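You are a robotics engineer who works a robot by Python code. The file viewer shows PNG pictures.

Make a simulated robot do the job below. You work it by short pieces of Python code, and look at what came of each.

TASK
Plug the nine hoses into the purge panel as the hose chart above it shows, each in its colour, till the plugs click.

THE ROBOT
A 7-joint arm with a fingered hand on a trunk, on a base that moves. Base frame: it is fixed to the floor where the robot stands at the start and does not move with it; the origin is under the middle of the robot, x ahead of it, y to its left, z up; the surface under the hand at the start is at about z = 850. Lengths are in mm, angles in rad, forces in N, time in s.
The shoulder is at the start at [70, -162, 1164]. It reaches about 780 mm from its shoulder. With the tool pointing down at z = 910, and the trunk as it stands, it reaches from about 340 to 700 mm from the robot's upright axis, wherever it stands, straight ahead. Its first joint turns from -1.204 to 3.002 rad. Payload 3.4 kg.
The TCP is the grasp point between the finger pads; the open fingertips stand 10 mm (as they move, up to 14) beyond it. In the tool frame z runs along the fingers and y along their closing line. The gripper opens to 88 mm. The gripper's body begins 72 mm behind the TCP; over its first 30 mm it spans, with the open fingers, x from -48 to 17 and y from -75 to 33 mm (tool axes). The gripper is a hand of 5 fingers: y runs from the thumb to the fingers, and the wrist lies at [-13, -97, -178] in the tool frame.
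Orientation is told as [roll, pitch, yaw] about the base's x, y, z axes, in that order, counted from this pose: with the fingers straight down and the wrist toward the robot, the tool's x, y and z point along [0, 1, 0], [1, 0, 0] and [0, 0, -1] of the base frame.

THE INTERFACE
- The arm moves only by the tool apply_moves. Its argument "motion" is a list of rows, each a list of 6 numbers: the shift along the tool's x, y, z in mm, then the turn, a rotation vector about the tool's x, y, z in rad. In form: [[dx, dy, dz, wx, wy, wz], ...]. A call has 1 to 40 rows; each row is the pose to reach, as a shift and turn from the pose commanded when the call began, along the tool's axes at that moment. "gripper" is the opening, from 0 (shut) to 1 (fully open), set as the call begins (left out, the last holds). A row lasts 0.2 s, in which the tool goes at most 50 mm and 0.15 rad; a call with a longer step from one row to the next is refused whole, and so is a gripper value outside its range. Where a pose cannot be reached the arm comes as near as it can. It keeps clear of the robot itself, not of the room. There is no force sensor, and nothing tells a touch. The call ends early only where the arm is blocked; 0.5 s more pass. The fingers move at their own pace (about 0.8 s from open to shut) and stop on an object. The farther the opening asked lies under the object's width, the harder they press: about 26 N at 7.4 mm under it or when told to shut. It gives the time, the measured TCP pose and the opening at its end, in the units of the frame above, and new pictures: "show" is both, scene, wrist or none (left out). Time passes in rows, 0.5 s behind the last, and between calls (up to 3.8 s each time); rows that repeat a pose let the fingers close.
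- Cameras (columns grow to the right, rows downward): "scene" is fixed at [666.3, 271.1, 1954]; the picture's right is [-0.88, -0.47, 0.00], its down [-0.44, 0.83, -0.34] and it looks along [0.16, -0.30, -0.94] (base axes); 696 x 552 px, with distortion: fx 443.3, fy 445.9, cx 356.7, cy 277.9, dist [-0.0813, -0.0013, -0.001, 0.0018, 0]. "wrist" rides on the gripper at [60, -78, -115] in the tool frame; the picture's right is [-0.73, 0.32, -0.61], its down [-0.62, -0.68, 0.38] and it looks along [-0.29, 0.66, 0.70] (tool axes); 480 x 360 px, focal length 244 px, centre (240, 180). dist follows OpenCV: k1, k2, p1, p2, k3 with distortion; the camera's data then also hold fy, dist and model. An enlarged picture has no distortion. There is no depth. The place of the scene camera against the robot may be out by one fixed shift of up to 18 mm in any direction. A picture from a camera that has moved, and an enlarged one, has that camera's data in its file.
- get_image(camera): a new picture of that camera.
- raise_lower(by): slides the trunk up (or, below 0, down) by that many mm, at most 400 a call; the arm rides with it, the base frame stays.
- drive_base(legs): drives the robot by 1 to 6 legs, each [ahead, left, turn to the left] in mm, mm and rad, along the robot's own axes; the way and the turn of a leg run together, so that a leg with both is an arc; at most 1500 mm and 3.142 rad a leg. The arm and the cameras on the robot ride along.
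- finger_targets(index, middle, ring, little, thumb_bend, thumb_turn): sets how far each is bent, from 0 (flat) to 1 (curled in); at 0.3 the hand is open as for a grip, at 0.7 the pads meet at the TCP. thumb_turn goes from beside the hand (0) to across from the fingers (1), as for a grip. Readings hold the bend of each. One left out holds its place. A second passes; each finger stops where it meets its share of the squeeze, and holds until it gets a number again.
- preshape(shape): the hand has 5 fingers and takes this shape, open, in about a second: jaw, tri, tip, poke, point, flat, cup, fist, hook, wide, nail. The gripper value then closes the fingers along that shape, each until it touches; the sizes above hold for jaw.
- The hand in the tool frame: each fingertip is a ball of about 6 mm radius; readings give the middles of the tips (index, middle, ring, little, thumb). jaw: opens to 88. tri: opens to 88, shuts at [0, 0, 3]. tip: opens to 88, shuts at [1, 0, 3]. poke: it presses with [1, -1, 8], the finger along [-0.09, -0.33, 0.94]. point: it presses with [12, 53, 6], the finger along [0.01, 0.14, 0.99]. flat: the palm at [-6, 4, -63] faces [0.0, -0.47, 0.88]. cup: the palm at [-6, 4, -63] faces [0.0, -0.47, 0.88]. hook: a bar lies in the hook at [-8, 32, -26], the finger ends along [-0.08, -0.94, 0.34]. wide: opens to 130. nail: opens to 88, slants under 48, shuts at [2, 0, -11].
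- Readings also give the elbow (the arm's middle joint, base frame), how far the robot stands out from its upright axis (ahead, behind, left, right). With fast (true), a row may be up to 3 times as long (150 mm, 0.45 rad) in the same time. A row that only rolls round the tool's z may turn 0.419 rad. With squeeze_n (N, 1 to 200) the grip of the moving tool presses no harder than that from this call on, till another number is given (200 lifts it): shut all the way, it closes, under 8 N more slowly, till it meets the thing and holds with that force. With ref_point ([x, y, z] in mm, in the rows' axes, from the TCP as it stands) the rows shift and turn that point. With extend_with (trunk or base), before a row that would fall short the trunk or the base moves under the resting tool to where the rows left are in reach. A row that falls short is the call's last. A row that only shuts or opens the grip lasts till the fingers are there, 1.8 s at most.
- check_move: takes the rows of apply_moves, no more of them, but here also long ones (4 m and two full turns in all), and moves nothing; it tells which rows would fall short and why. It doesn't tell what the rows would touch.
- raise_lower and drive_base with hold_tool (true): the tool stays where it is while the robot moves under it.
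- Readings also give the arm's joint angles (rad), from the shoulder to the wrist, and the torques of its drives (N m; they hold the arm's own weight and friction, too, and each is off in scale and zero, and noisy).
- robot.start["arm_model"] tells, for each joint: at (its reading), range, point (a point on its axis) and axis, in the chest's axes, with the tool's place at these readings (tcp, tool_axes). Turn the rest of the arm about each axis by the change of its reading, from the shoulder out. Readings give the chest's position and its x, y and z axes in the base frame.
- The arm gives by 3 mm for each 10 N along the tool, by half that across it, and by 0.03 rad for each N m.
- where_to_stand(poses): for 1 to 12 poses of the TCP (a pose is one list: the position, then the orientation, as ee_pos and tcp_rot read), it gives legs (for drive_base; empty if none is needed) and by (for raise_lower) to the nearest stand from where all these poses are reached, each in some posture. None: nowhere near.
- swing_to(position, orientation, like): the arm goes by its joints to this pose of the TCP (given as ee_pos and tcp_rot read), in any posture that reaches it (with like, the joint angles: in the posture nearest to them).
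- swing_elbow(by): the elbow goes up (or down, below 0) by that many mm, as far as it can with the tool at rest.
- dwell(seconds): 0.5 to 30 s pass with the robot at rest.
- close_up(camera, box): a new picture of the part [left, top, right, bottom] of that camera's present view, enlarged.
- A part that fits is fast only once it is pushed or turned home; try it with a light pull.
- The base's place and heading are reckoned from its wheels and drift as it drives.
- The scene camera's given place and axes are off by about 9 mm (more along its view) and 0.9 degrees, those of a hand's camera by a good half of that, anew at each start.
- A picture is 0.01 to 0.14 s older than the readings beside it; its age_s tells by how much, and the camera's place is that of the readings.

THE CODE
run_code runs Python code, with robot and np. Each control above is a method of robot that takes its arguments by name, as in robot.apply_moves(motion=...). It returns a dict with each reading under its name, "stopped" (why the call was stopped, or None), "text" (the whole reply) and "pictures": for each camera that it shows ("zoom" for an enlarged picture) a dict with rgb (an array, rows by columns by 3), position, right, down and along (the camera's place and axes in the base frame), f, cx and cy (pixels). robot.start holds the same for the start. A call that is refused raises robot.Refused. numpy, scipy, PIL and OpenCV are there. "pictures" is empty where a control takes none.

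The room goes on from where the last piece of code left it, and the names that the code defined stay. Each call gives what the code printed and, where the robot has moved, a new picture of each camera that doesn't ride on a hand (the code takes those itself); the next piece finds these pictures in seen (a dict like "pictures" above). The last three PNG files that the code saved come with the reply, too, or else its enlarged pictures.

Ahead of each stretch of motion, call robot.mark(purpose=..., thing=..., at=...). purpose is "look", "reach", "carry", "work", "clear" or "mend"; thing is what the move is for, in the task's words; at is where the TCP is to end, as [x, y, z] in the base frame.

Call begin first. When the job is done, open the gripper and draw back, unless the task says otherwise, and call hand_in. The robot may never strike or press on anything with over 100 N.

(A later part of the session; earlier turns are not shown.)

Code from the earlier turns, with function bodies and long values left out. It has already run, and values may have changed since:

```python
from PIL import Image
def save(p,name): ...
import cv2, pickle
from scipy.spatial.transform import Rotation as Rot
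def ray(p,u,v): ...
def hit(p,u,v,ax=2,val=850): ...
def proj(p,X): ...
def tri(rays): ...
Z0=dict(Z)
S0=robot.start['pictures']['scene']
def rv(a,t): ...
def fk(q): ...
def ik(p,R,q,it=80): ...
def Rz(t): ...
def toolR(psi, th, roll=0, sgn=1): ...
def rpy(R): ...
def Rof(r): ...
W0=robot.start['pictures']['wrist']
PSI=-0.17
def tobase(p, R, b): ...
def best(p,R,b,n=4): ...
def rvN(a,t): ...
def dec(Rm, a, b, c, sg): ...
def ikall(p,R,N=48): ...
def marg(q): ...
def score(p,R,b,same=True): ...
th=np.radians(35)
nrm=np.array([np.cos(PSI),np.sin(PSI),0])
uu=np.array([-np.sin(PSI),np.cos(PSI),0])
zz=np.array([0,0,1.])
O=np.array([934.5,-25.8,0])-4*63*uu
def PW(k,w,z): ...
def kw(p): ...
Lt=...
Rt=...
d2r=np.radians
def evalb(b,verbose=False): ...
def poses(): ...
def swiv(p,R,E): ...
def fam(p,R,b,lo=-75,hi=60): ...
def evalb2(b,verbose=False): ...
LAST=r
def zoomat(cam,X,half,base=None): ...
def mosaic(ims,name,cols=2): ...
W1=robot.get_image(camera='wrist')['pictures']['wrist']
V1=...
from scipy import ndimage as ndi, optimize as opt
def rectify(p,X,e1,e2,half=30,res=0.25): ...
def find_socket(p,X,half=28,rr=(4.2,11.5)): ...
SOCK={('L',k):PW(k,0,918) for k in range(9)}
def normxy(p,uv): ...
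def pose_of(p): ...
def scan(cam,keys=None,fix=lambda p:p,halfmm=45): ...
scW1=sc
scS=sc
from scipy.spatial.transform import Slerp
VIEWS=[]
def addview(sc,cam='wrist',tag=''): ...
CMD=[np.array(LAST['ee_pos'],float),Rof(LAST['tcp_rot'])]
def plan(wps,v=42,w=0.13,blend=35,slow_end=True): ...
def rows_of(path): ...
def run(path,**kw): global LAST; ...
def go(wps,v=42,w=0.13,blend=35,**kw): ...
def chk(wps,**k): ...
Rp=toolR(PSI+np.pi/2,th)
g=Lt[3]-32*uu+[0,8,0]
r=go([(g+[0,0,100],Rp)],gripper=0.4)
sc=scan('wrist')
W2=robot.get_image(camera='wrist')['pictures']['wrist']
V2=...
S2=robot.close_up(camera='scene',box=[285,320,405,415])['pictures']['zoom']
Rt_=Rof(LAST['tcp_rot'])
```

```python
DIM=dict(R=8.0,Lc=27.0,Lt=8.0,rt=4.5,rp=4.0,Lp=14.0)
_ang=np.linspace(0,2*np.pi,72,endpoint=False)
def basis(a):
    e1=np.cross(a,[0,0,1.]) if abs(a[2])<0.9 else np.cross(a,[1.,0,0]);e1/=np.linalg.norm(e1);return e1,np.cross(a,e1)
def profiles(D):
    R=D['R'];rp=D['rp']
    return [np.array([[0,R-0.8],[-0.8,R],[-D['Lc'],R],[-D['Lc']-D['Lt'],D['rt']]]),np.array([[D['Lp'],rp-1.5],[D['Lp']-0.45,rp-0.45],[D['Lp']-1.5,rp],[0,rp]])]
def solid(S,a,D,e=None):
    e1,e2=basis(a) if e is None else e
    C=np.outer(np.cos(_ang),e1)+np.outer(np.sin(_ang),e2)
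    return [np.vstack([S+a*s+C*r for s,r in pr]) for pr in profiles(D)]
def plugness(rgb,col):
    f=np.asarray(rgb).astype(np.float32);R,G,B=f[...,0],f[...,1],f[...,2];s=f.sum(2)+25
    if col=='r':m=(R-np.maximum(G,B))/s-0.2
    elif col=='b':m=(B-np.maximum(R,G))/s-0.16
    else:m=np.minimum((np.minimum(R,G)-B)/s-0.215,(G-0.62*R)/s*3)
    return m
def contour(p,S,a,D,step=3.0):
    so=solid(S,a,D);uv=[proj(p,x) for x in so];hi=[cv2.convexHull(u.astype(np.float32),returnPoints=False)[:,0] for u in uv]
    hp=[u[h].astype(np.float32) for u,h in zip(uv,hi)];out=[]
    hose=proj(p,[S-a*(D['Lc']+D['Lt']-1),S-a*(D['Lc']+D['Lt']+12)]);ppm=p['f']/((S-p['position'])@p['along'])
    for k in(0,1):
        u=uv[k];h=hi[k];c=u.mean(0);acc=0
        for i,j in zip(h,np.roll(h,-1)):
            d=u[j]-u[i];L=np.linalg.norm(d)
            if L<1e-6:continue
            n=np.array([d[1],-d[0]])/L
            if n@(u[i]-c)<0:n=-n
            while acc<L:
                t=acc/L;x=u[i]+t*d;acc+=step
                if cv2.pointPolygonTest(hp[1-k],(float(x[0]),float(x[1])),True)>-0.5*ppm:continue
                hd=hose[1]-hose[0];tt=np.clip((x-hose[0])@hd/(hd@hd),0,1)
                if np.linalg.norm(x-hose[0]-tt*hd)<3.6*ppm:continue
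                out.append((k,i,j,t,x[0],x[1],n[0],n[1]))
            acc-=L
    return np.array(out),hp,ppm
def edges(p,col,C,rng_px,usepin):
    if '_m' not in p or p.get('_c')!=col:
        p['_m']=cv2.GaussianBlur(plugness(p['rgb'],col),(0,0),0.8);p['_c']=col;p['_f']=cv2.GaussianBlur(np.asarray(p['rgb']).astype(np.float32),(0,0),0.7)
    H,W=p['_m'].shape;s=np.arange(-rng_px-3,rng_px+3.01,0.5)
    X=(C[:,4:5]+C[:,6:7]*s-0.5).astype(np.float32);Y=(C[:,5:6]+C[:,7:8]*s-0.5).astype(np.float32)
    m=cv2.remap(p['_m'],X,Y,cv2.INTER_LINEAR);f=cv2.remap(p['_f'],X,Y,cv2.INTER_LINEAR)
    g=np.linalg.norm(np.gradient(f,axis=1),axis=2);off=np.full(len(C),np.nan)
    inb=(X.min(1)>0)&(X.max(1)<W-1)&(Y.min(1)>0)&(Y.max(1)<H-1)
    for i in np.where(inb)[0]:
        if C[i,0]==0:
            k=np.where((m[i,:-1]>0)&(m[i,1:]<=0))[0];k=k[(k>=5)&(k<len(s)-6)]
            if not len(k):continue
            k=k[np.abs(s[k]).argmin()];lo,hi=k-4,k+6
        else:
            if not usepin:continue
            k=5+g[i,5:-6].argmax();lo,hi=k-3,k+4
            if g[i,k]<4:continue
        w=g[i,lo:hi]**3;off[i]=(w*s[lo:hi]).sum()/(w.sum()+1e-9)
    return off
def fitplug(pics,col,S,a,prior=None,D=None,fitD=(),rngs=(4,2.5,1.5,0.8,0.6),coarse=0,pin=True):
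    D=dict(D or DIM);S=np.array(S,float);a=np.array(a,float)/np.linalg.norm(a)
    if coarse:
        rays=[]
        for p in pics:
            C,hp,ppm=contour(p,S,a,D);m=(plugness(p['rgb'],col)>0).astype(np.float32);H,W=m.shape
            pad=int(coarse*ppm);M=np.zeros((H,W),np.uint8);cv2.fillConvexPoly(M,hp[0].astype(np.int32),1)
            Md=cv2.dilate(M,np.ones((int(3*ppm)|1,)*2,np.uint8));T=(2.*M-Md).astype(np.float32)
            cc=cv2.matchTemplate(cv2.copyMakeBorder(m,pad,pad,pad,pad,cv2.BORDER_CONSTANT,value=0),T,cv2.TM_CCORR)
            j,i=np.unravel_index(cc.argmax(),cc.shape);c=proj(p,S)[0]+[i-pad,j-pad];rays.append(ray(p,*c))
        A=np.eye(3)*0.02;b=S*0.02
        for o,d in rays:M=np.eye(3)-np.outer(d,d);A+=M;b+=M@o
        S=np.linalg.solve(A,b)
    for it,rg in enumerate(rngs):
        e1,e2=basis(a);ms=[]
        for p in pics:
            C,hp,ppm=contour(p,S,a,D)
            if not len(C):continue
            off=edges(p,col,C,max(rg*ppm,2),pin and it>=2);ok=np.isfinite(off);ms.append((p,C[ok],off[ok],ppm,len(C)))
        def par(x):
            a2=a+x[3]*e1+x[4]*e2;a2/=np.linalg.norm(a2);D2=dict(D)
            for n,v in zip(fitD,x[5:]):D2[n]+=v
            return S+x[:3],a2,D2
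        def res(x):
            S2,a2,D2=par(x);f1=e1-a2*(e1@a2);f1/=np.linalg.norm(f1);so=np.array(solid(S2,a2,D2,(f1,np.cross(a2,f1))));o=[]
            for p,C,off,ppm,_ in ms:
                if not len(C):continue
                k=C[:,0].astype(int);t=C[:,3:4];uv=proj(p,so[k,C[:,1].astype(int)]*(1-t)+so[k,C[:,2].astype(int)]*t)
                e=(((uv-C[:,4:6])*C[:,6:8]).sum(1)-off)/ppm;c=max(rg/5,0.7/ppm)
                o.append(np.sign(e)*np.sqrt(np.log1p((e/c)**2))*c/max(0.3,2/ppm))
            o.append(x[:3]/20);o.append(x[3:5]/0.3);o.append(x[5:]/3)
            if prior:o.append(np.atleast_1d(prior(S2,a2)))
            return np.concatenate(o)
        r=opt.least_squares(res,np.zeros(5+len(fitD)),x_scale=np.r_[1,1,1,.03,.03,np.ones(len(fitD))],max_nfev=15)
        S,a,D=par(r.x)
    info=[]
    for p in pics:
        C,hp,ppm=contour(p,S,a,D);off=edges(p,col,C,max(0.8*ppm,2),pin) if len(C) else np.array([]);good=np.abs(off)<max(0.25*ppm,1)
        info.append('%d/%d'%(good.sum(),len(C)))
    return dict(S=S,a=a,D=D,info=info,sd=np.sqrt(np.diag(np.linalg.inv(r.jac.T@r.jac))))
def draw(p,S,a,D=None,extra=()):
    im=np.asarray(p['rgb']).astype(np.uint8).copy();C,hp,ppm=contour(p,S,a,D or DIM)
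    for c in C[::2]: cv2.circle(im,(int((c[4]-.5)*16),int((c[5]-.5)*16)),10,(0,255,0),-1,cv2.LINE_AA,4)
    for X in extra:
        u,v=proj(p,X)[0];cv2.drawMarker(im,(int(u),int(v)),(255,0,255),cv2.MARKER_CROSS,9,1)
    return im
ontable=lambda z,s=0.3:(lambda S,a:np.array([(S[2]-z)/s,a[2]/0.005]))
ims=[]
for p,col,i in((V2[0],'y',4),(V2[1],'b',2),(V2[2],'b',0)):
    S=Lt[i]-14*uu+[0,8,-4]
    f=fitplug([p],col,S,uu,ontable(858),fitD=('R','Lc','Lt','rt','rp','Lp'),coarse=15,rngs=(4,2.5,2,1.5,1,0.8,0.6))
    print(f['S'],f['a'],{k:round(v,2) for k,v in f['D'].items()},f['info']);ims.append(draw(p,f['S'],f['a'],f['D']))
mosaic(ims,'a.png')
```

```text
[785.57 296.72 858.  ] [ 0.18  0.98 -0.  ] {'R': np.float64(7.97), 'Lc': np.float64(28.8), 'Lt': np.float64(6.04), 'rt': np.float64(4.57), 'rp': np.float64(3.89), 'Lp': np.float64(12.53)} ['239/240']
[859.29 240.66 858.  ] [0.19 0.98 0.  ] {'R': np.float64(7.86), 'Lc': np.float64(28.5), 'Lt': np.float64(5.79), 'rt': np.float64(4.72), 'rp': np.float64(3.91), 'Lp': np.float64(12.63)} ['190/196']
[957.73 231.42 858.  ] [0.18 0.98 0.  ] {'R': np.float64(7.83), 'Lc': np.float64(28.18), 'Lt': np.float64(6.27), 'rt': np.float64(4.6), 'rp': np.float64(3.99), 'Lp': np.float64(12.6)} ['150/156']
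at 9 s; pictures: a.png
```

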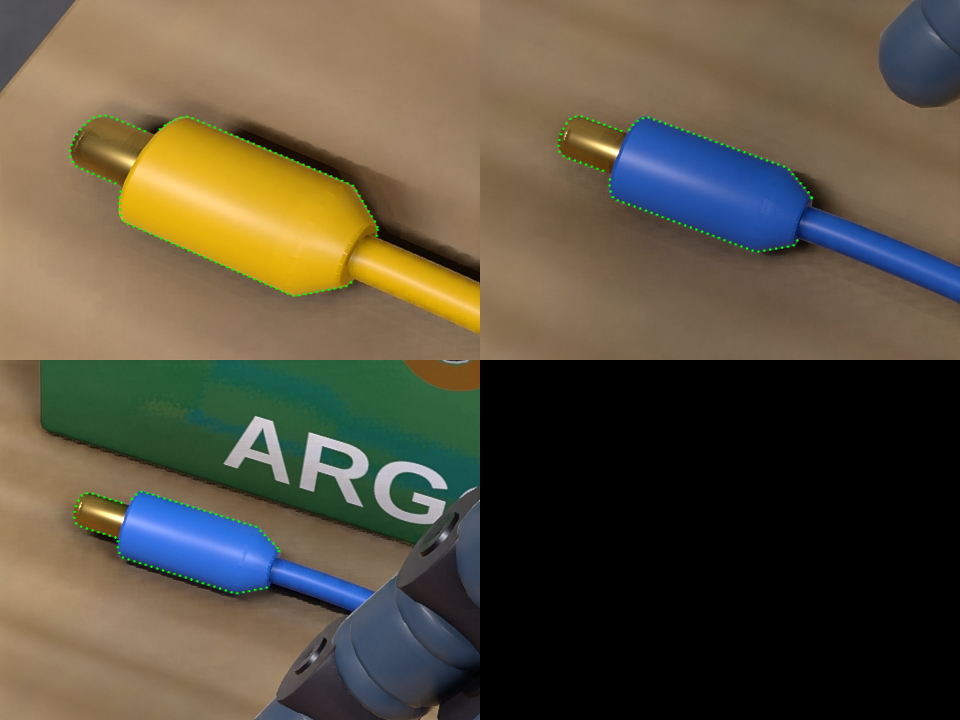

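```python
DIM=dict(R=8.0,Lc=28.9,Lt=6.1,rt=4.65,rp=4.0,Lp=12.8)
COL='brbryyryb'
PL={}
for i in range(9):
    PL[('PL',i)]=[Lt[i]-13*uu,uu.copy()];PL[('PR',i)]=[Rt[i]+13*uu,-uu]
def plugobs(p,key,off=(0,0,0),z=860,show=None):
    S,a=PL[key];f=fitplug([p],COL[key[1]],S+off,a,ontable(z,5),coarse=14)
    g,n=map(int,f['info'][0].split('/'))
    if show is not None: show.append(draw(p,f['S'],f['a']))
    if g<0.75*n: print('poor',key,f['info']);return None
    return normxy(p,proj(p,f['S']-15*f['a'])[0])
def view(tag): return [v for v in VIEWS if v['tag']==tag][0]
for p,i in((V2[0],4),(V2[1],2),(V2[2],0)): view('w2')['ob'][('PL',i)]=plugobs(p,('PL',i),(0,8,0))
for i in(1,2,3): 
    o=plugobs(V1[3],('PL',i),(0,8,0))
    if o is not None:view('w1')['ob'][('PL',i)]=o
for i in(0,2,3,4,5,6):
    o=plugobs(W1,('PL',i),(0,8,0))
    if o is not None:view('w1')['ob'].setdefault(('PL',i),o)
for key in PL:
    o=plugobs(Z0['a' if key[0]=='PL' else 'b'],key,(0,-6,0))
    if o is not None: view('')['ob'][key]=o
CAL=dict(w=np.zeros(7),s=np.zeros(7),pan=np.array([O[0],O[1],916,PSI,63,102,0,0]),zt=858.)
def corr(pose,c):
    o,R=pose;return o+R@c[:3],R@Rot.from_rotvec(c[3:6]).as_matrix()
def sockpos(key,pan):
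    R=Rot.from_euler('xyz',[pan[6],pan[7],pan[3]]).as_matrix()
    return pan[:3]+R@np.array([0,key[1]*pan[4],pan[5]*(key[0]=='U')])
def bundle(verbose=True):
    pk=sorted({k for v in VIEWS for k in v['ob'] if k[0][0]=='P'});wv=[i for i,v in enumerate(VIEWS) if v['cam']=='wrist']
    x0=np.r_[CAL['w'],CAL['s'],CAL['pan'],CAL['zt'],np.array([(PL[k][0]-15*PL[k][1])[:2] for k in pk]).ravel(),np.zeros(6*len(wv))]
    n0=23+2*len(pk)
    def res(x,rep=False):
        o=[];pts={k:np.r_[x[23+2*i:25+2*i],x[22]-x[21]*(x[23+2*i]-800)+x[20]*x[24+2*i]] for i,k in enumerate(pk)}
        sp={k:sockpos(k,x[14:22]) for k in SOCK};pts.update(sp)
        for i,v in enumerate(VIEWS):
            c=x[:7] if v['cam']=='wrist' else x[7:14];po,R=corr(v['pose'],c)
            if v['cam']=='wrist':
                j=wv.index(i);d=x[n0+6*j:n0+6*j+6];po,R=corr((po,R),d);o.append(d/np.r_[[0.4]*3,[0.0012]*3])
            X=(np.array([pts[k] for k in v['ob']])-po)@R
            e=(X[:,:2]/X[:,2:]*(1+c[6])-np.array(list(v['ob'].values())))*X[:,2:]
            sg=np.array([(0.12 if v['cam']=='wrist' else 0.2)*(2 if k[0][0]=='P' else 1) for k in v['ob']])[:,None]
            o.append((e/sg).ravel())
            if rep:print(v['cam'],v['tag'],len(e),'rms %.2f max %.2f'%(np.sqrt((e**2).mean()),np.abs(e).max()),(d*[1,1,1,1000,1000,1000]) if v['cam']=='wrist' else '')
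        o+=[x[:7]/[3,3,3,.006,.006,.006,.002],x[7:14]/[12,12,12,.012,.012,.012,.003],x[20:22]/0.002]
        return np.concatenate(o)
    r=opt.least_squares(res,x0,loss='soft_l1',f_scale=2,x_scale='jac');x=r.x
    CAL.update(w=x[:7],s=x[7:14],pan=x[14:22],zt=x[22]);sd=np.sqrt(np.diag(np.linalg.inv(r.jac.T@r.jac)))
    for k in SOCK:SOCK[k]=sockpos(k,CAL['pan'])
    for i,k in enumerate(pk):PL[k][0]=np.r_[x[23+2*i:25+2*i],x[22]]+15*PL[k][1]
    global PSI,nrm,uu,O
    PSI=x[17];nrm=np.array([np.cos(PSI),np.sin(PSI),0]);uu=np.array([-np.sin(PSI),np.cos(PSI),0]);O=np.r_[x[14:16],0]
    if verbose:
        res(x,True);sc_=np.array([1,1,1,1e3,1e3,1e3,1e3])
        print('w',x[:7]*sc_,sd[:7]*sc_);print('s',x[7:14]*sc_,sd[7:14]*sc_);print('pan',np.round(x[14:22],4).tolist(),sd[14:22],'zt',x[22],sd[22])
def fix(p):
    q={k:v for k,v in p.items() if k[0]!='_'};c=CAL['s'] if p['position'][2]>1900 else CAL['w']
    o,R=corr(pose_of(p),c);q.update(position=o,right=R[:,0],down=R[:,1],along=R[:,2],f=p['f']*(1+c[6]),raw=pose_of(p))
    q['fy']=p.get('fy',p['f'])*(1+c[6]);return q
bundle()
```

```text
poor ('PL', 0) ['9/19']
poor ('PL', 2) ['11/20']
poor ('PL', 3) ['17/23']
poor ('PL', 4) ['15/24']
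poor ('PL', 5) ['20/29']
poor ('PL', 6) ['22/33']
poor ('PL', 0) ['44/62']
poor ('PR', 0) ['39/54']
poor ('PL', 1) ['39/61']
poor ('PL', 2) ['43/65']
poor ('PL', 3) ['45/62']
poor ('PL', 4) ['45/65']
poor ('PR', 4) ['40/56']
poor ('PL', 5) ['42/64']
poor ('PR', 5) ['41/55']
poor ('PL', 6) ['46/65']
poor ('PL', 7) ['47/65']
poor ('PL', 8) ['49/68']
poor ('PR', 8) ['40/57']
wrist w1 9 rms 0.01 max 0.03 [-0.09  0.05 -0.05 -0.07 -0.1   0.73]
scene  23 rms 0.05 max 0.11 
wrist w2 9 rms 0.02 max 0.05 [ 0.04 -0.1   0.04 -0.23  0.3  -1.03]
w [-3.22 -3.2  -0.62 -9.7   5.25 -7.18 -0.06] [1.29 1.2  2.93 2.51 2.56 3.7  1.84]
s [-4.54  7.79  1.52 -4.58 -1.71  0.93  0.08] [2.94 2.65 4.84 2.11 2.2  4.1  2.53]
pan [892.2138, -266.5001, 912.9553, -0.1742, 63.3907, 103.9667, 0.0012, 0.0] [3.16 2.88 2.57 0.   0.29 0.51 0.   0.  ] zt 862.0592036846953 4.030422059761519
at 9 s; pictures: none, as the robot has not moved
```

```python
CAMT=np.array([60,-78,-115.]);CAMR=np.array([[-0.7266,-0.6227,-0.2903],[0.3221,-0.6821,0.6565],[-0.6068,0.3835,0.6963]]);CAMR=Rot.from_matrix(CAMR).as_matrix()
def tcp_from(p):
    o,R=p.get('raw') or pose_of(p);Rt_=Rot.from_matrix(R).as_matrix()@CAMR.T;return o-Rt_@CAMT,Rt_
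def tipsov(p,T,tips=None,idx=(0,4)):
    im=np.asarray(p['rgb']).astype(np.uint8).copy()
    for i in idx:
        X=T[0]+T[1]@np.array((tips or LAST['fingertips'])[i]);u,v=proj(p,X)[0];rr=6*p['f']/np.linalg.norm(X-p['position'])
        cv2.circle(im,(int(u*16),int(v*16)),int(rr*16),(0,255,0),1,cv2.LINE_AA,4);cv2.drawMarker(im,(int(u),int(v)),(0,255,0),cv2.MARKER_CROSS,5,1)
    return im
T=tcp_from(W2);print(T[0],CMD[0])
qq=np.array(LAST['joint angles']);x,Rx,_,_=fk(qq);Cx=np.array(LAST['chest axes']).T;print('fk',Cx@x+LAST['chest position'])
a=fix(robot.close_up(camera='wrist',box=[210,175,290,235])['pictures']['zoom']);b=fix(V2[3]);c=fix(S2)
mosaic([tipsov(a,T),tipsov(b,T)],'a.png')
Image.fromarray(tipsov(c,T)[150:420,100:400]).resize((900,810),Image.LANCZOS).save('b.png')
```

```text
[798.88 190.34 960.87] [802.22 190.49 962.  ]
fk [799.42 192.52 962.73]
at 9 s; pictures: a.png, b.png
```

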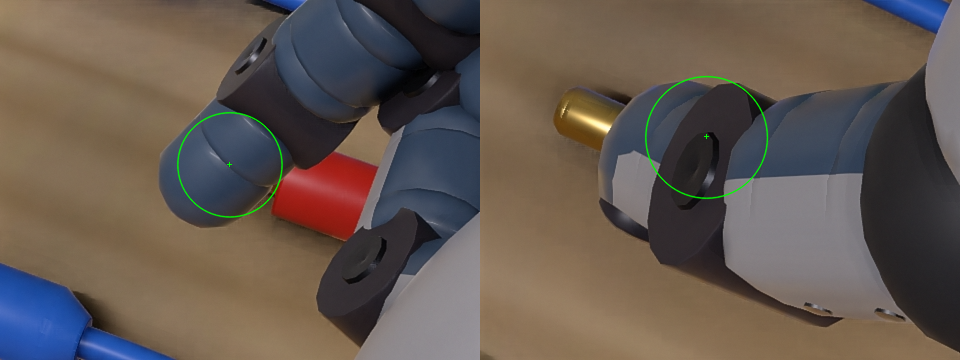

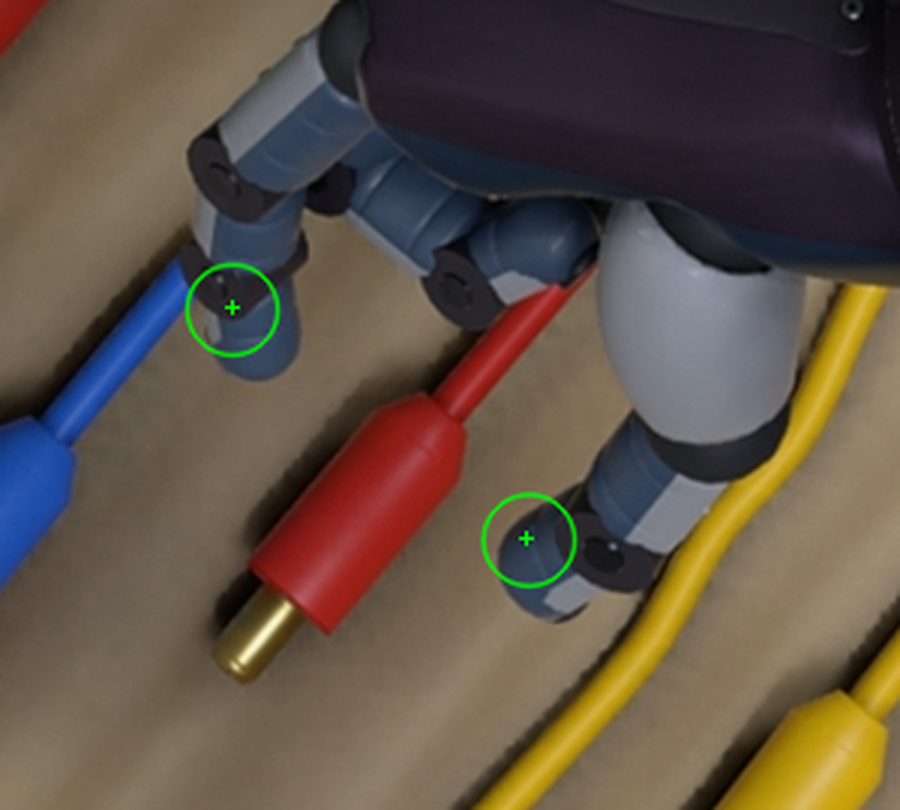

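```python
for p,rd in((W0,robot.start),(W2,LAST)):
    R_=Rof(rd['tcp_rot']);print(R_.T@(p['position']-rd['ee_pos']),np.round(Rot.from_matrix(R_.T@pose_of(p)[1]@CAMR.T).as_rotvec(),4).tolist())
TIPOBS=[('w2','wrist',np.array(LAST['fingertips'][0]),normxy(a,(206,181)),1.0),('w2','wrist',np.array(LAST['fingertips'][4]),normxy(b,(662-480,146)),2.0),
 ('w2','scene',np.array(LAST['fingertips'][0]),normxy(c,(100+257/3,150+336/3)),1.0),('w2','scene',np.array(LAST['fingertips'][4]),normxy(c,(100+547/3,150+568/3)),1.2)]
for key in PL:
    if key in view('')['ob']:continue
    p=Z0['a' if key[0]=='PL' else 'b'];pf=fix(p);S,a_=PL[key];f=fitplug([pf],COL[key[1]],S,a_,ontable(860,5),coarse=14)
    view('')['ob'][key]=normxy(pf,proj(pf,f['S']-15*f['a'])[0]);PL[key][1]=f['a']
def bundle(verbose=True):
    global PSI,nrm,uu,O
    pk=sorted({k for v in VIEWS for k in v['ob'] if k[0][0]=='P'});wv=[i for i,v in enumerate(VIEWS) if v['cam']=='wrist']
    x0=np.r_[CAL['w'],CAL['s'],CAL['pan'],CAL['zt'],np.array([(PL[k][0]-15*PL[k][1])[:2] for k in pk]).ravel(),np.zeros(6*len(wv))]
    n0=23+2*len(pk);spose=view('')['pose']
    def res(x,rep=False):
        o=[];pts={k:np.r_[x[23+2*i:25+2*i],x[22]-x[21]*(x[23+2*i]-800)+x[20]*x[24+2*i]] for i,k in enumerate(pk)}
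        pts.update({k:sockpos(k,x[14:22]) for k in SOCK})
        for i,v in enumerate(VIEWS):
            c=x[:7] if v['cam']=='wrist' else x[7:14];pose=v['pose']
            if v['cam']=='wrist':
                j=wv.index(i);d=x[n0+6*j:n0+6*j+6];pose=corr(pose,d);o.append(d/np.r_[[0.7]*3,[0.002]*3])
            po,R=corr(pose,c)
            X=(np.array([pts[k] for k in v['ob']])-po)@R
            e=(X[:,:2]/X[:,2:]*(1+c[6])-np.array(list(v['ob'].values())))*X[:,2:]
            sg=np.array([(0.08 if v['cam']=='wrist' else 0.15)*(2 if k[0][0]=='P' else 1) for k in v['ob']])[:,None]
            o.append((e/sg).ravel())
            if rep:print(v['cam'],v['tag'],len(e),'rms %.2f max %.2f'%(np.sqrt((e**2).mean()),np.abs(e).max()),(d*[1,1,1,1000,1000,1000]) if v['cam']=='wrist' else '')
            for tag,cam,tp,xy,s_ in TIPOBS:
                if tag!=v['tag']:continue
                Rt_=pose[1]@CAMR.T;Xw=pose[0]+Rt_@(tp-CAMT);p2,R2=(po,R) if cam=='wrist' else corr(spose,x[7:14])
                Xc=(Xw-p2)@R2;e=(Xc[:2]/Xc[2]-xy)*Xc[2];o.append(e/s_)
                if rep:print('   tip',cam,e)
        o+=[x[:7]/[3,3,3,.006,.006,.006,.001],x[7:14]/[12,12,12,.012,.012,.012,.002],x[20:22]/0.002]
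        return np.concatenate(o)
    r=opt.least_squares(res,x0,loss='soft_l1',f_scale=2,x_scale='jac');x=r.x
    CAL.update(w=x[:7],s=x[7:14],pan=x[14:22],zt=x[22]);sd=np.sqrt(np.diag(np.linalg.inv(r.jac.T@r.jac)))
    for k in SOCK:SOCK[k]=sockpos(k,CAL['pan'])
    for i,k in enumerate(pk):PL[k][0]=np.r_[x[23+2*i:25+2*i],x[22]]+15*PL[k][1]
    PSI=x[17];nrm=np.array([np.cos(PSI),np.sin(PSI),0]);uu=np.array([-np.sin(PSI),np.cos(PSI),0]);O=np.r_[x[14:16],0]
    if verbose:
        res(x,True);sc_=np.array([1,1,1,1e3,1e3,1e3,1e3])
        print('w',x[:7]*sc_,sd[:7]*sc_);print('s',x[7:14]*sc_,sd[7:14]*sc_);print('pan',np.round(x[14:22],4).tolist(),sd[14:22],'zt',x[22],sd[22])
bundle()
for k in PL:print(k,PL[k][0],PL[k][1],kw(PL[k][0]))
```

```text
[  59.57  -76.87 -115.02] [0.0004, -0.0006, 0.0021]
[  58.05  -78.62 -114.26] [0.0, -0.0, 0.0]
wrist w1 9 rms 0.05 max 0.12 [-0.18  0.7  -0.35 -1.21  0.13  1.09]
scene  36 rms 0.17 max 0.87 
wrist w2 9 rms 0.06 max 0.14 [-0.27 -0.62  0.34 -0.05 -0.04 -1.75]
   tip wrist [ 0.23 -0.28]
   tip wrist [1.15 1.79]
   tip scene [-0.78 -0.22]
   tip scene [ 0.14 -0.49]
w [-0.69 -4.32  3.22 -9.13  5.33 -7.5  -0.03] [0.68 0.87 1.66 2.53 2.68 3.81 0.96]
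s [-8.53  4.76  0.39 -4.16 -0.89  1.53 -0.27] [1.98 2.24 5.06 1.93 2.15 4.16 1.64]
pan [897.1201, -270.1219, 910.8143, -0.1749, 63.6882, 104.438, 0.0006, 0.0003] [2.42 2.92 2.3  0.   0.36 0.6  0.   0.  ] zt 859.1339505805753 2.2983759892562654
('PL', 0) [959.03 231.37 859.13] [0.19 0.98 0.  ] [ 8.01 26.32]
('PR', 0) [ 877.96 -224.76  859.13] [-0.17 -0.99 -0.  ] [ 0.66 26.76]
('PL', 1) [900.01 175.43 859.13] [ 0.19  0.98 -0.  ] [ 6.97 74.7 ]
('PR', 1) [ 812.97 -278.81  859.13] [-0.17 -0.99 -0.  ] [-0.37 81.35]
('PL', 2) [862.11 240.36 859.13] [0.19 0.98 0.  ] [  7.88 123.33]
('PR', 2) [ 779.15 -215.24  859.13] [-0.17 -0.99 -0.  ] [  0.53 125.72]
('PL', 3) [815.25 211.14 859.13] [0.21 0.98 0.  ] [  7.3  164.39]
('PR', 3) [ 720.05 -241.75  859.13] [-0.17 -0.99 -0.  ] [ -0.05 179.3 ]
('PL', 4) [788.66 295.21 859.13] [0.17 0.98 0.  ] [  8.54 205.2 ]
('PR', 4) [ 708.05 -160.22  859.13] [-0.16 -0.99 -0.  ] [  1.2  205.31]
('PL', 5) [742.88 221.65 859.13] [0.19 0.98 0.  ] [  7.26 237.48]
('PR', 5) [ 660.06 -235.11  859.13] [-0.17 -0.98 -0.  ] [ -0.11 239.53]
('PL', 6) [686.89 215.28 859.13] [0.16 0.99 0.  ] [  7.01 291.5 ]
('PR', 6) [ 611.04 -241.09  859.13] [-0.17 -0.99 -0.  ] [ -0.34 286.76]
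('PL', 7) [613.38 240.   859.13] [0.18 0.98 0.  ] [  7.19 368.2 ]
('PR', 7) [ 531.06 -216.51  859.13] [-0.17 -0.99 -0.  ] [ -0.17 369.81]
('PL', 8) [581.66 264.78 859.13] [0.17 0.99 0.  ] [  7.49 403.75]
('PR', 8) [ 501.2  -190.22  859.13] [-0.18 -0.98 -0.  ] [  0.16 403.78]
at 9 s; pictures: none, as the robot has not moved
```

```python
GP=np.array([0.5,-1.0,4.0]);DG=19.0
def actual():
    p=robot.get_image(camera='wrist')['pictures']['wrist'];return tcp_from(p)
def grasp_pose(S,a,th_,sgn=1,roll=0,dyaw=0,dz=0.3,dg=None):
    R=toolR(np.arctan2(a[1],a[0])+dyaw,th_,roll,sgn);return S-(dg or DG)*a+[0,0,dz]-R@GP,R
def resync():
    T=actual();d=T[0]-CMD[0];CMD[0]=T[0].copy();return d
print(resync())
S,a_=PL[('PL',3)];gp,gR=grasp_pose(S,a_,th);print(gp)
r=go([(gp+[0,0,25],gR)],gripper=0.36)
T=actual();print(T[0]-CMD[0],LAST['fingertips'])
sc=scan('wrist',fix=fix) if False else None
W3=fix(robot.get_image(camera='wrist')['pictures']['wrist']);save(W3,'c.png')
pw=fix(zoomat('wrist',S-12*a_,55,W3));ps=fix(zoomat('scene',S-12*a_,58,fix(S0)))
f=fitplug([pw,ps],'r',S,a_,coarse=8);print(f['S'],f['a'],f['info'],f['sd'])
mosaic([tipsov(dict(pw,rgb=draw(pw,f['S'],f['a'])),T),tipsov(dict(ps,rgb=draw(ps,f['S'],f['a'])),T)],'a.png')
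```

```text
[-3.34 -0.15 -1.13]
[811.77 189.69 862.42]
t 10.4 pos [812.6, 190.1, 890.8] err [0.83 0.41 3.38] [-0.001, 0.004, 0.005] gap 30.2 q [1.01, 0.75, -1.87, 1.7, -0.07, -0.88, 2.63] chest z 1320.0 stopped None
[ 1.44 -1.55  2.56] [[-0.1, 21.8, 4.6], [-6.9, -3.2, -38.9], [-21.5, -6.3, -46.5], [-30.1, -7.1, -51.8], [-0.5, -23.2, 3.8]]
[817.22 209.75 856.37] [ 0.25  0.96 -0.1 ] ['134/224', '15/92'] [0.26 0.13 0.55 0.01 0.03]
at 10 s; pictures: scene, c.png, a.png
```

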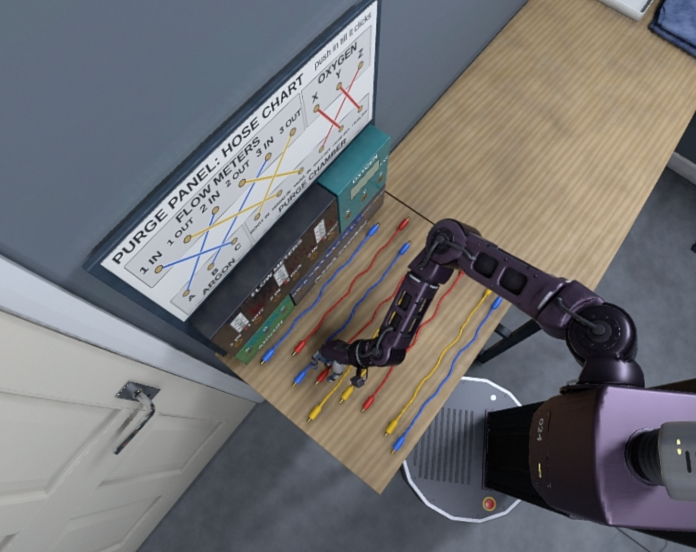

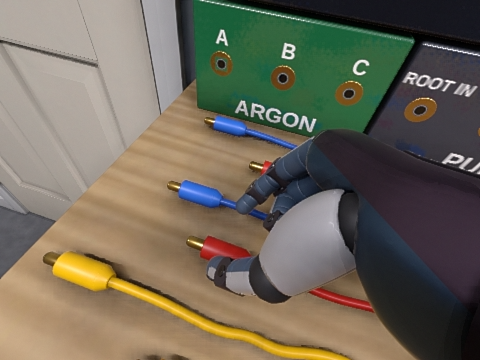

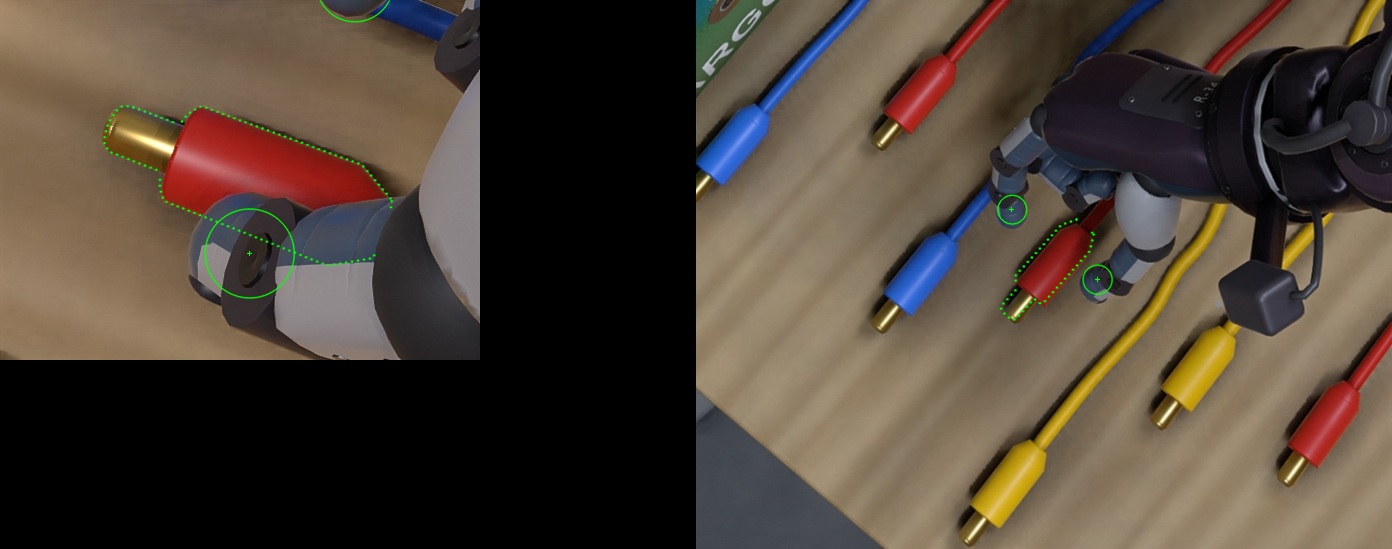

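```python
def scan(cam,keys=None,halfmm=40):
    base=fix(robot.get_image(camera=cam)['pictures'][cam]);H,W=base['rgb'].shape[:2];out={}
    for key in(keys or SOCK):
        X=SOCK[key];dep=(X-base['position'])@base['along']
        if dep<30:continue
        u,v=proj(base,X)[0]
        if not(6<u<W-6 and 6<v<H-6):continue
        pf=fix(zoomat(cam,X,max(W/12,halfmm*base['f']/dep),base));o=find_socket(pf,X,half=20)
        c=CAL['s' if cam=='scene' else 'w'];o['xy']=normxy(pf,o['uv'])*(1+c[6]);o['pose']=pf['raw'];out[key]=o
    return out
def addplugs(tag,keys,base):
    for key in keys:
        S,a_=PL[key];p=fix(zoomat('wrist',S-12*a_,42,base));f=fitplug([p],COL[key[1]],S,a_,ontable(CAL['zt'],3),coarse=6)
        g,n=map(int,f['info'][0].split('/'));print(key,f['S']-S,f['a'],f['info'])
        if g>0.55*n:view(tag)['ob'][key]=normxy(p,proj(p,f['S']-15*f['a'])[0])
print(addview(scan('wrist'),tag='w3'))
addplugs('w3',[('PL',0),('PL',2),('PL',3),('PL',4)],W3)
pi_=fix(robot.close_up(camera='wrist',box=[210,175,290,235])['pictures']['zoom'])
bundle()
mosaic([tipsov(pi_,T)],'a.png',1)
print(PL[('PL',3)])
```

```text
[('L', 5), ('L', 6), ('L', 7), ('L', 8)]
('PL', 0) [ 7.28 -0.64 -4.53] [0.16 0.99 0.  ] ['148/185']
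('PL', 2) [ 3.09 -0.65 -3.16] [ 0.18  0.98 -0.  ] ['231/244']
('PL', 3) [ 2.21 -1.28 -3.16] [0.21 0.98 0.  ] ['192/297']
('PL', 4) [ 1.3   0.39 -2.21] [ 0.17  0.98 -0.01] ['286/324']
wrist w1 9 rms 0.05 max 0.12 [-0.04  0.83 -0.28 -1.47  0.23  1.03]
scene  36 rms 0.18 max 0.87 
wrist w2 9 rms 0.04 max 0.09 [ 0.21 -0.82  0.24 -0.04  0.46 -1.5 ]
   tip wrist [ 0.28 -0.54]
   tip wrist [1.16 1.68]
   tip scene [-0.81 -0.22]
   tip scene [ 0.16 -0.47]
wrist w3 8 rms 0.03 max 0.07 [-0.71  0.2   0.03  0.03 -0.58 -0.12]
w [-0.82 -4.01  3.78 -9.25  5.9  -7.33 -0.13] [0.66 0.84 1.63 2.35 2.53 3.69 0.95]
s [-8.57  4.91  1.37 -3.7  -0.72  2.08 -0.22] [1.95 2.09 4.23 1.87 2.02 4.01 1.64]
pan [897.0486, -270.4728, 910.7408, -0.1755, 63.6464, 104.3773, 0.0003, -0.0001] [2.2  2.25 2.06 0.   0.27 0.44 0.   0.  ] zt 859.0721628380993 1.924353254169179
[array([815.48, 210.5 , 859.07]), array([0.21, 0.98, 0.  ])]
at 10 s; pictures: a.png
```

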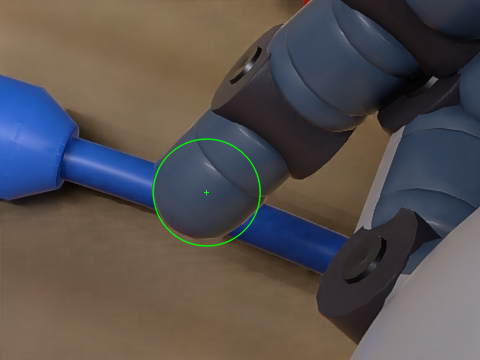

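```python
Ds=[]
for key in[('PL',2),('PL',4),('PL',0)]:
    S,a_=PL[key];p=fix(zoomat('wrist',S-12*a_,42,W3));f=fitplug([p],COL[key[1]],S,a_,ontable(CAL['zt'],0.05),coarse=6,fitD=('R','Lc','Lt','rt','rp','Lp'))
    print({k:round(float(v),2) for k,v in f['D'].items()},f['info']);Ds.append(f['D'])
DIM={k:float(np.mean([d[k] for d in Ds[:2]])) for k in DIM}
T=actual();act=T[0]+T[1]@CAMR@np.array([-0.7,0.2,0.03])
print('actual',act,'reading',LAST['ee_pos'],'cmd',CMD[0])
CMD[0]=act.copy()
S,a_=PL[('PL',3)];gp,gR=grasp_pose(S,a_,th,dz=0.6)
r=go([(gp,gR)],v=15)
T=actual();print(T[0]-CMD[0])
pw=fix(robot.close_up(camera='wrist',box=[180,170,300,260])['pictures']['zoom']);ps=fix(zoomat('scene',S-12*a_,58,fix(S0)))
mosaic([tipsov(pw,T),tipsov(ps,T)],'a.png')
```

```text
{'R': 7.85, 'Lc': 28.0, 'Lt': 6.29, 'rt': 4.48, 'rp': 3.87, 'Lp': 12.38} ['232/243']
{'R': 7.89, 'Lc': 28.38, 'Lt': 6.07, 'rt': 4.52, 'rp': 3.81, 'Lp': 12.17} ['315/322']
{'R': 7.68, 'Lc': 28.37, 'Lt': 6.01, 'rt': 4.17, 'rp': 3.86, 'Lp': 12.21} ['153/185']
actual [812.99 188.8  889.77] reading [812.6, 190.1, 890.8] cmd [811.77 189.69 887.42]
t 11.6 pos [813.1, 192.0, 860.7] err [ 1.1   2.94 -1.96] [-0.001, 0.006, 0.005] gap 30.2 q [0.9, 0.71, -1.78, 1.59, -0.14, -0.83, 2.62] chest z 1321.2 stopped None
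[ 1.21  1.26 -2.8 ]
at 12 s; pictures: scene, a.png
```

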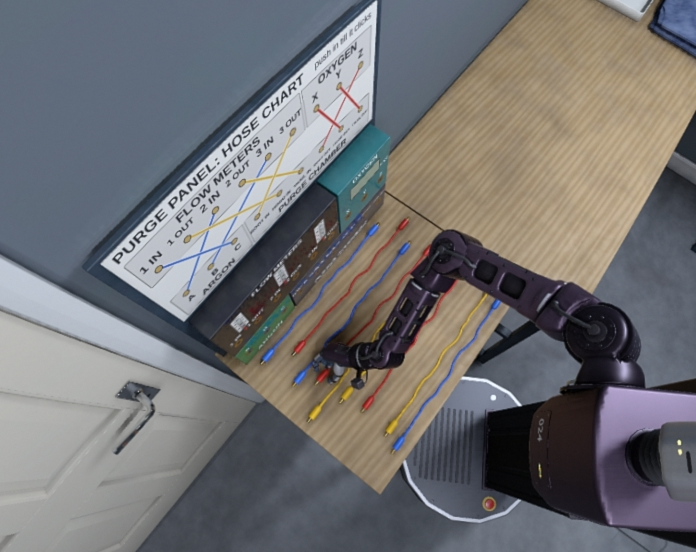

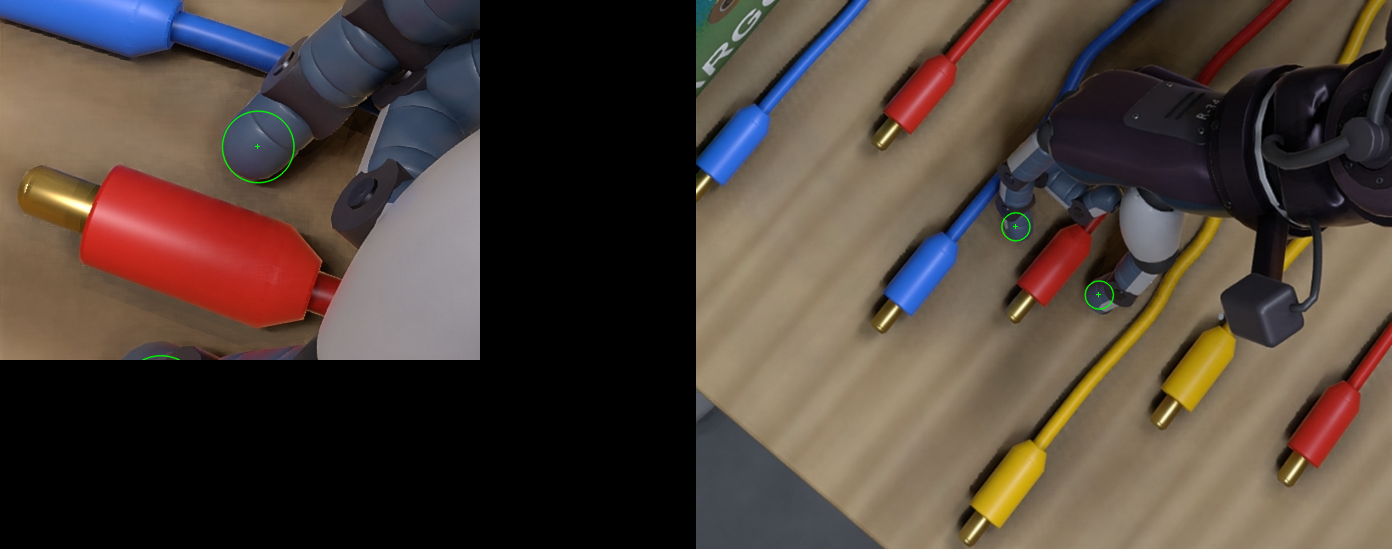

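```python
f=fitplug([pw],'r',S,a_,coarse=6);print('in tool',T[1].T@(f['S']-DG*f['a']-T[0]),T[1].T@f['a'],f['info'],f['S'])
CMD[0]=CMD[0]+[0.3,0.5,-1.5]
r=run([(CMD[0]+[-0.5,0,1.2],CMD[1])]*3,gripper=0.0)
print(r['text'])
T=actual()
pw=fix(robot.close_up(camera='wrist',box=[175,175,295,265])['pictures']['zoom']);ps=fix(zoomat('scene',S-12*a_,58,fix(S0)))
f=fitplug([pw],'r',S,a_,coarse=6);print('in tool',T[1].T@(f['S']-DG*f['a']-T[0]),T[1].T@f['a'],f['info'],f['S'],f['a'],f['sd'])
mosaic([tipsov(dict(pw,rgb=draw(pw,f['S'],f['a'])),T),tipsov(ps,T)],'a.png')
```

```text
in tool [ 0.39 -0.86  2.73] [ 0.84 -0.01  0.55] ['230/236'] [816.38 210.97 858.33]
t 12.6 pos [812.7, 190.0, 861.9] err [ 0.9   0.44 -0.46] [-0.001, 0.004, 0.003] gap 9.5 q [0.9, 0.71, -1.78, 1.6, -0.14, -0.83, 2.62] chest z 1321.2 stopped None
clock: 12.6
ee_pos: [812.7, 190.0, 861.9]
tcp_rot: [0.609, 0.004, -0.204]
finger_gap: 9.5
shape: tip
bend: [0.65, 0.93, 0.96, 0.97, 0.66, 1.0]
fingertips: [[0.9, 10.4, 3.0], [-6.4, -3.3, -40.7], [-21.2, -6.6, -46.6], [-30.3, -7.2, -53.1], [0.1, -12.3, 3.2]]
joint angles: [0.897, 0.714, -1.782, 1.595, -0.14, -0.827, 2.623]
joint torques: [7.27, 2.66, 4.41, 2.26, -0.4, -0.35, 0.0]
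elbow: [655.7, -103.9, 1160.9]
joints allow a turn about the tool's z of: [2.094, -0.873]
trunk travel left (down, up): [-807.0, 133.0]
robot x, y, heading: [283.5, 116.6, 0.357]
stands out: [540.0, 261.0, 261.0, 415.0]
chest position: [288.6, 118.6, 1321.2]
chest axes: [[0.9354, 0.3536, -0.0005], [-0.3536, 0.9354, 0.0017], [0.0011, -0.0014, 1.0]]
in tool [ 0.55 -0.75  4.49] [ 0.84 -0.08  0.54] ['174/237'] [815.19 210.82 858.31] [0.12 0.99 0.03] [0.24 0.09 0.42 0.01 0.02]
at 13 s; pictures: scene, a.png
```

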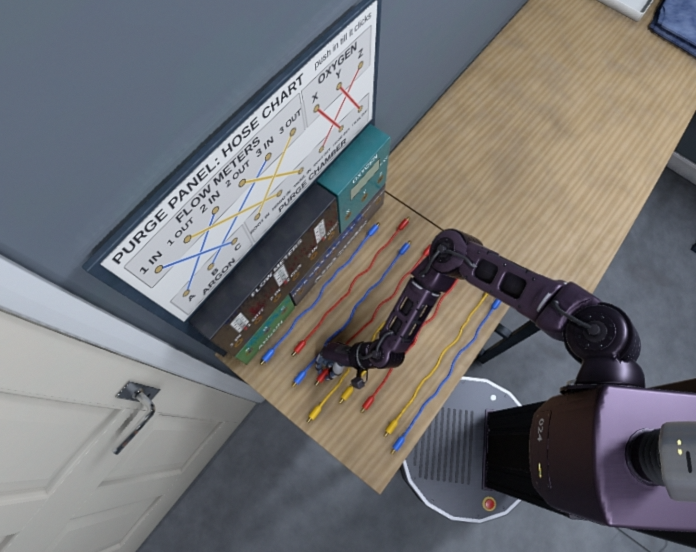

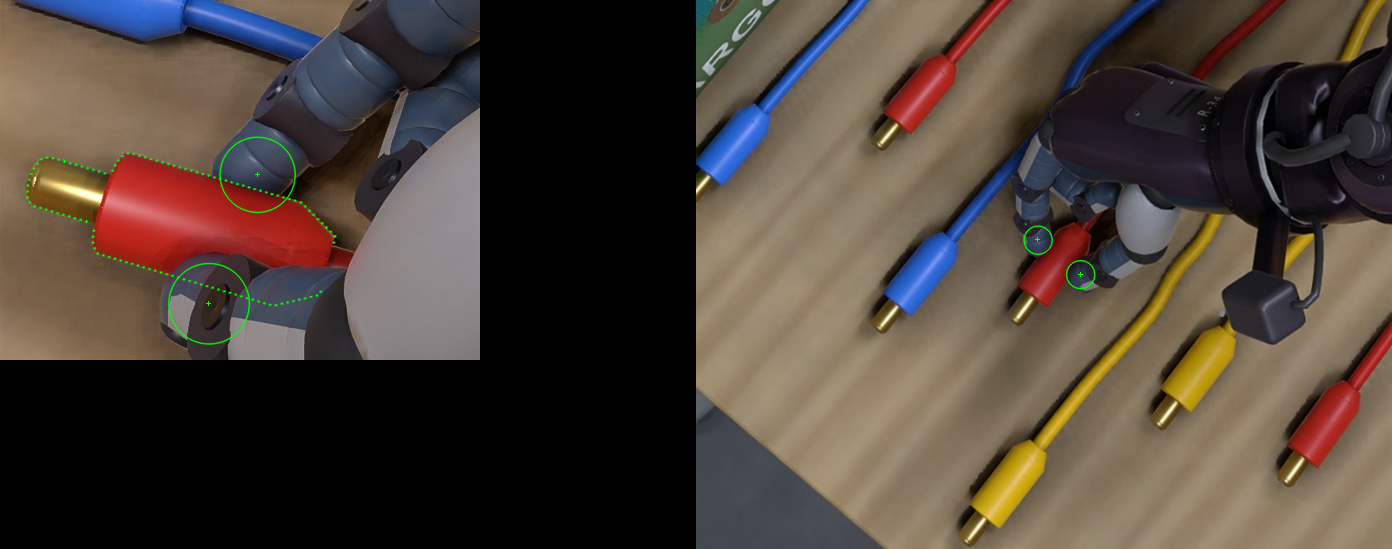

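```python
def pin_pose(tip,axis,S_t,a_t,roll,th_=None,sgn=1):
    """tool pose that puts the held plug's pin tip at tip, along axis"""
    R=toolR(np.arctan2(axis[1],axis[0]),th_ or th,roll,sgn);c=np.cross(R@a_t,axis);s=np.linalg.norm(c)
    if s>1e-9:R=rv(c/s,np.arctan2(s,(R@a_t)@axis))@R
    return tip-R@(S_t+DIM['Lp']*a_t),R
S_t=T[1].T@(f['S']-T[0]);a_t=T[1].T@f['a']
tgt=SOCK[('L',2)]
for ro in(30,45,60):
    pp,RR=pin_pose(tgt-25*nrm,nrm,S_t,a_t,d2r(ro));chk([(CMD[0]+[0,0,80],CMD[1]),(pp-60*nrm+[0,0,30],RR),(pp,RR),(pp+38*nrm,RR)])
robot.mark(purpose='carry',thing='red hose plug to ROOT OUT',at=(pp+38*nrm).round().tolist())
pp,RR=pin_pose(tgt-25*nrm,nrm,S_t,a_t,d2r(45))
Rm=Slerp([0,1],Rot.from_matrix([CMD[1],RR]))(0.2).as_matrix()
r=go([(CMD[0]+[0,0,40],CMD[1]),(CMD[0]+[0,0,95]-50*uu,Rm)],v=30)
T=actual()
pw=fix(robot.close_up(camera='wrist',box=[175,175,295,265])['pictures']['zoom']);Sw=T[0]+T[1]@S_t;aw=T[1]@a_t;ps=fix(zoomat('scene',Sw,100,fix(S0)))
f=fitplug([pw],'r',Sw,aw,coarse=6);print('in tool',T[1].T@(f['S']-DG*f['a']-T[0]),T[1].T@f['a'],f['info'],f['S'],f['a'],f['sd'])
mosaic([tipsov(dict(pw,rgb=draw(pw,f['S'],f['a'])),T),ps],'a.png');print(LAST['fingertips'])
```

```text
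19 every row is in reach
fingertips at the last pose, as now bent (base frame): [[899.0, -151.0, 907.0], [869.0, -148.0, 943.0], [855.0, -141.0, 944.0], [845.0, -138.0, 945.0], [902.0, -133.0, 918.0]]
20 every row is in reach
fingertips at the last pose, as now bent (base frame): [[899.0, -149.0, 905.0], [868.0, -156.0, 939.0], [854.0, -149.0, 941.0], [843.0, -146.0, 942.0], [902.0, -135.0, 920.0]]
21 every row is in reach
fingertips at the last pose, as now bent (base frame): [[899.0, -147.0, 903.0], [867.0, -162.0, 933.0], [853.0, -156.0, 936.0], [842.0, -153.0, 937.0], [902.0, -137.0, 921.0]]
t 14.5 pos [802.9, 142.6, 957.8] err [-0.17  2.28  0.44] [-0.0, -0.001, 0.002] gap 10.6 q [0.96, 0.96, -1.67, 2.02, 0.09, -1.11, 2.71] chest z 1321.7 stopped None
in tool [ 1.78 -0.42  5.43] [ 0.91 -0.07  0.41] ['179/239'] [812.88 162.3  959.58] [0.44 0.86 0.28] [0.26 0.09 0.51 0.01 0.02]
[[2.4, 10.6, 3.0], [-7.5, -2.2, -49.1], [-20.4, -3.8, -55.4], [-31.0, -4.7, -59.1], [2.2, -11.3, 2.7]]
at 15 s; pictures: scene, a.png
```

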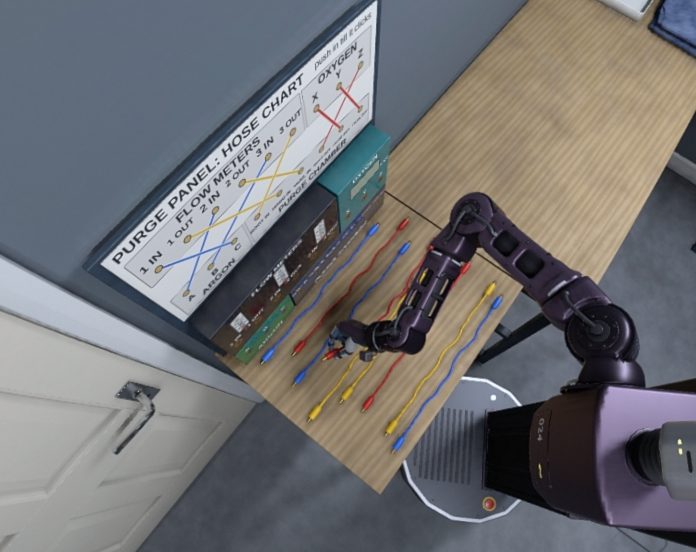

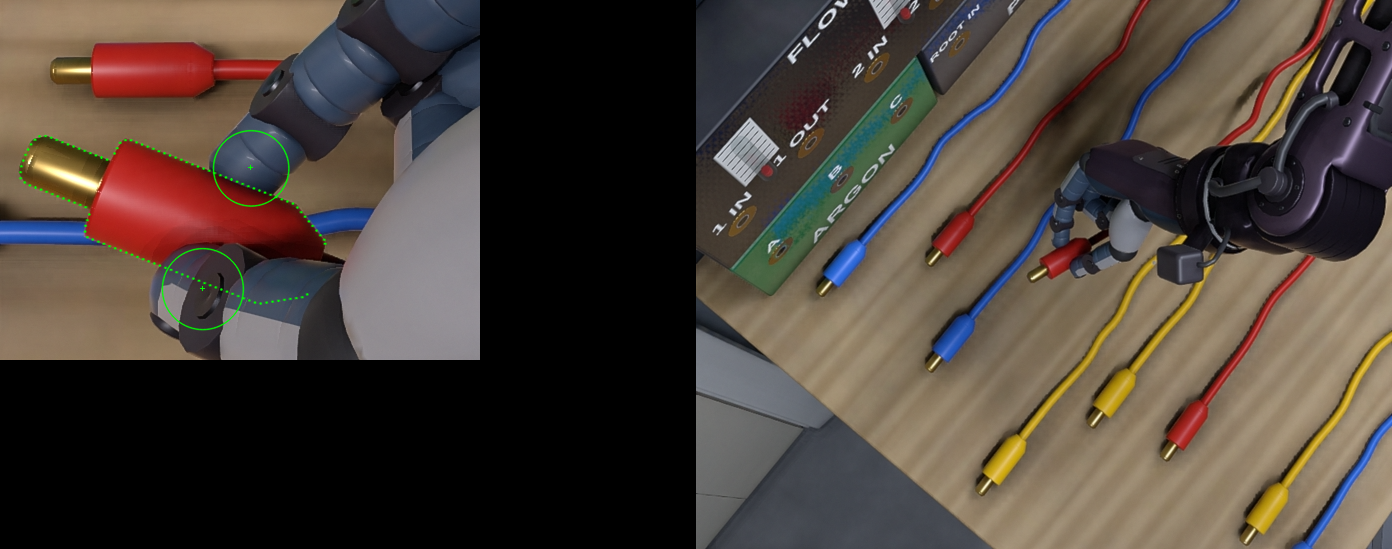

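```python
W4=fix(robot.get_image(camera='wrist')['pictures']['wrist'])
ps=fix(robot.close_up(camera='scene',box=[310,220,500,390])['pictures']['zoom'])
pw=fix(robot.close_up(camera='wrist',box=[175,175,295,265])['pictures']['zoom'])
ps2=fix(zoomat('scene',f['S'],58,fix(S0)))
f2=fitplug([ps2],'r',f['S'],f['a'],coarse=6,prior=lambda S,a:np.array([(S[2]-f['S'][2])/.5]));print(f2['S'],f2['a'],f2['info'])
f=fitplug([pw],'r',f['S'],f['a']);print(T[1].T@f['a'])
mosaic([W4,draw(ps2,f2['S'],f2['a'])],'a.png');save(ps,'b.png')
print(addview(scan('wrist'),tag='w4'))
```

```text
[811.46 162.26 959.57] [0.46 0.85 0.27] ['63/91']
[ 0.91 -0.07  0.41]
[('L', 3), ('L', 4), ('L', 5), ('L', 6), ('L', 7), ('L', 8), ('U', 6), ('U', 7), ('U', 8)]
at 15 s; pictures: a.png, b.png
```

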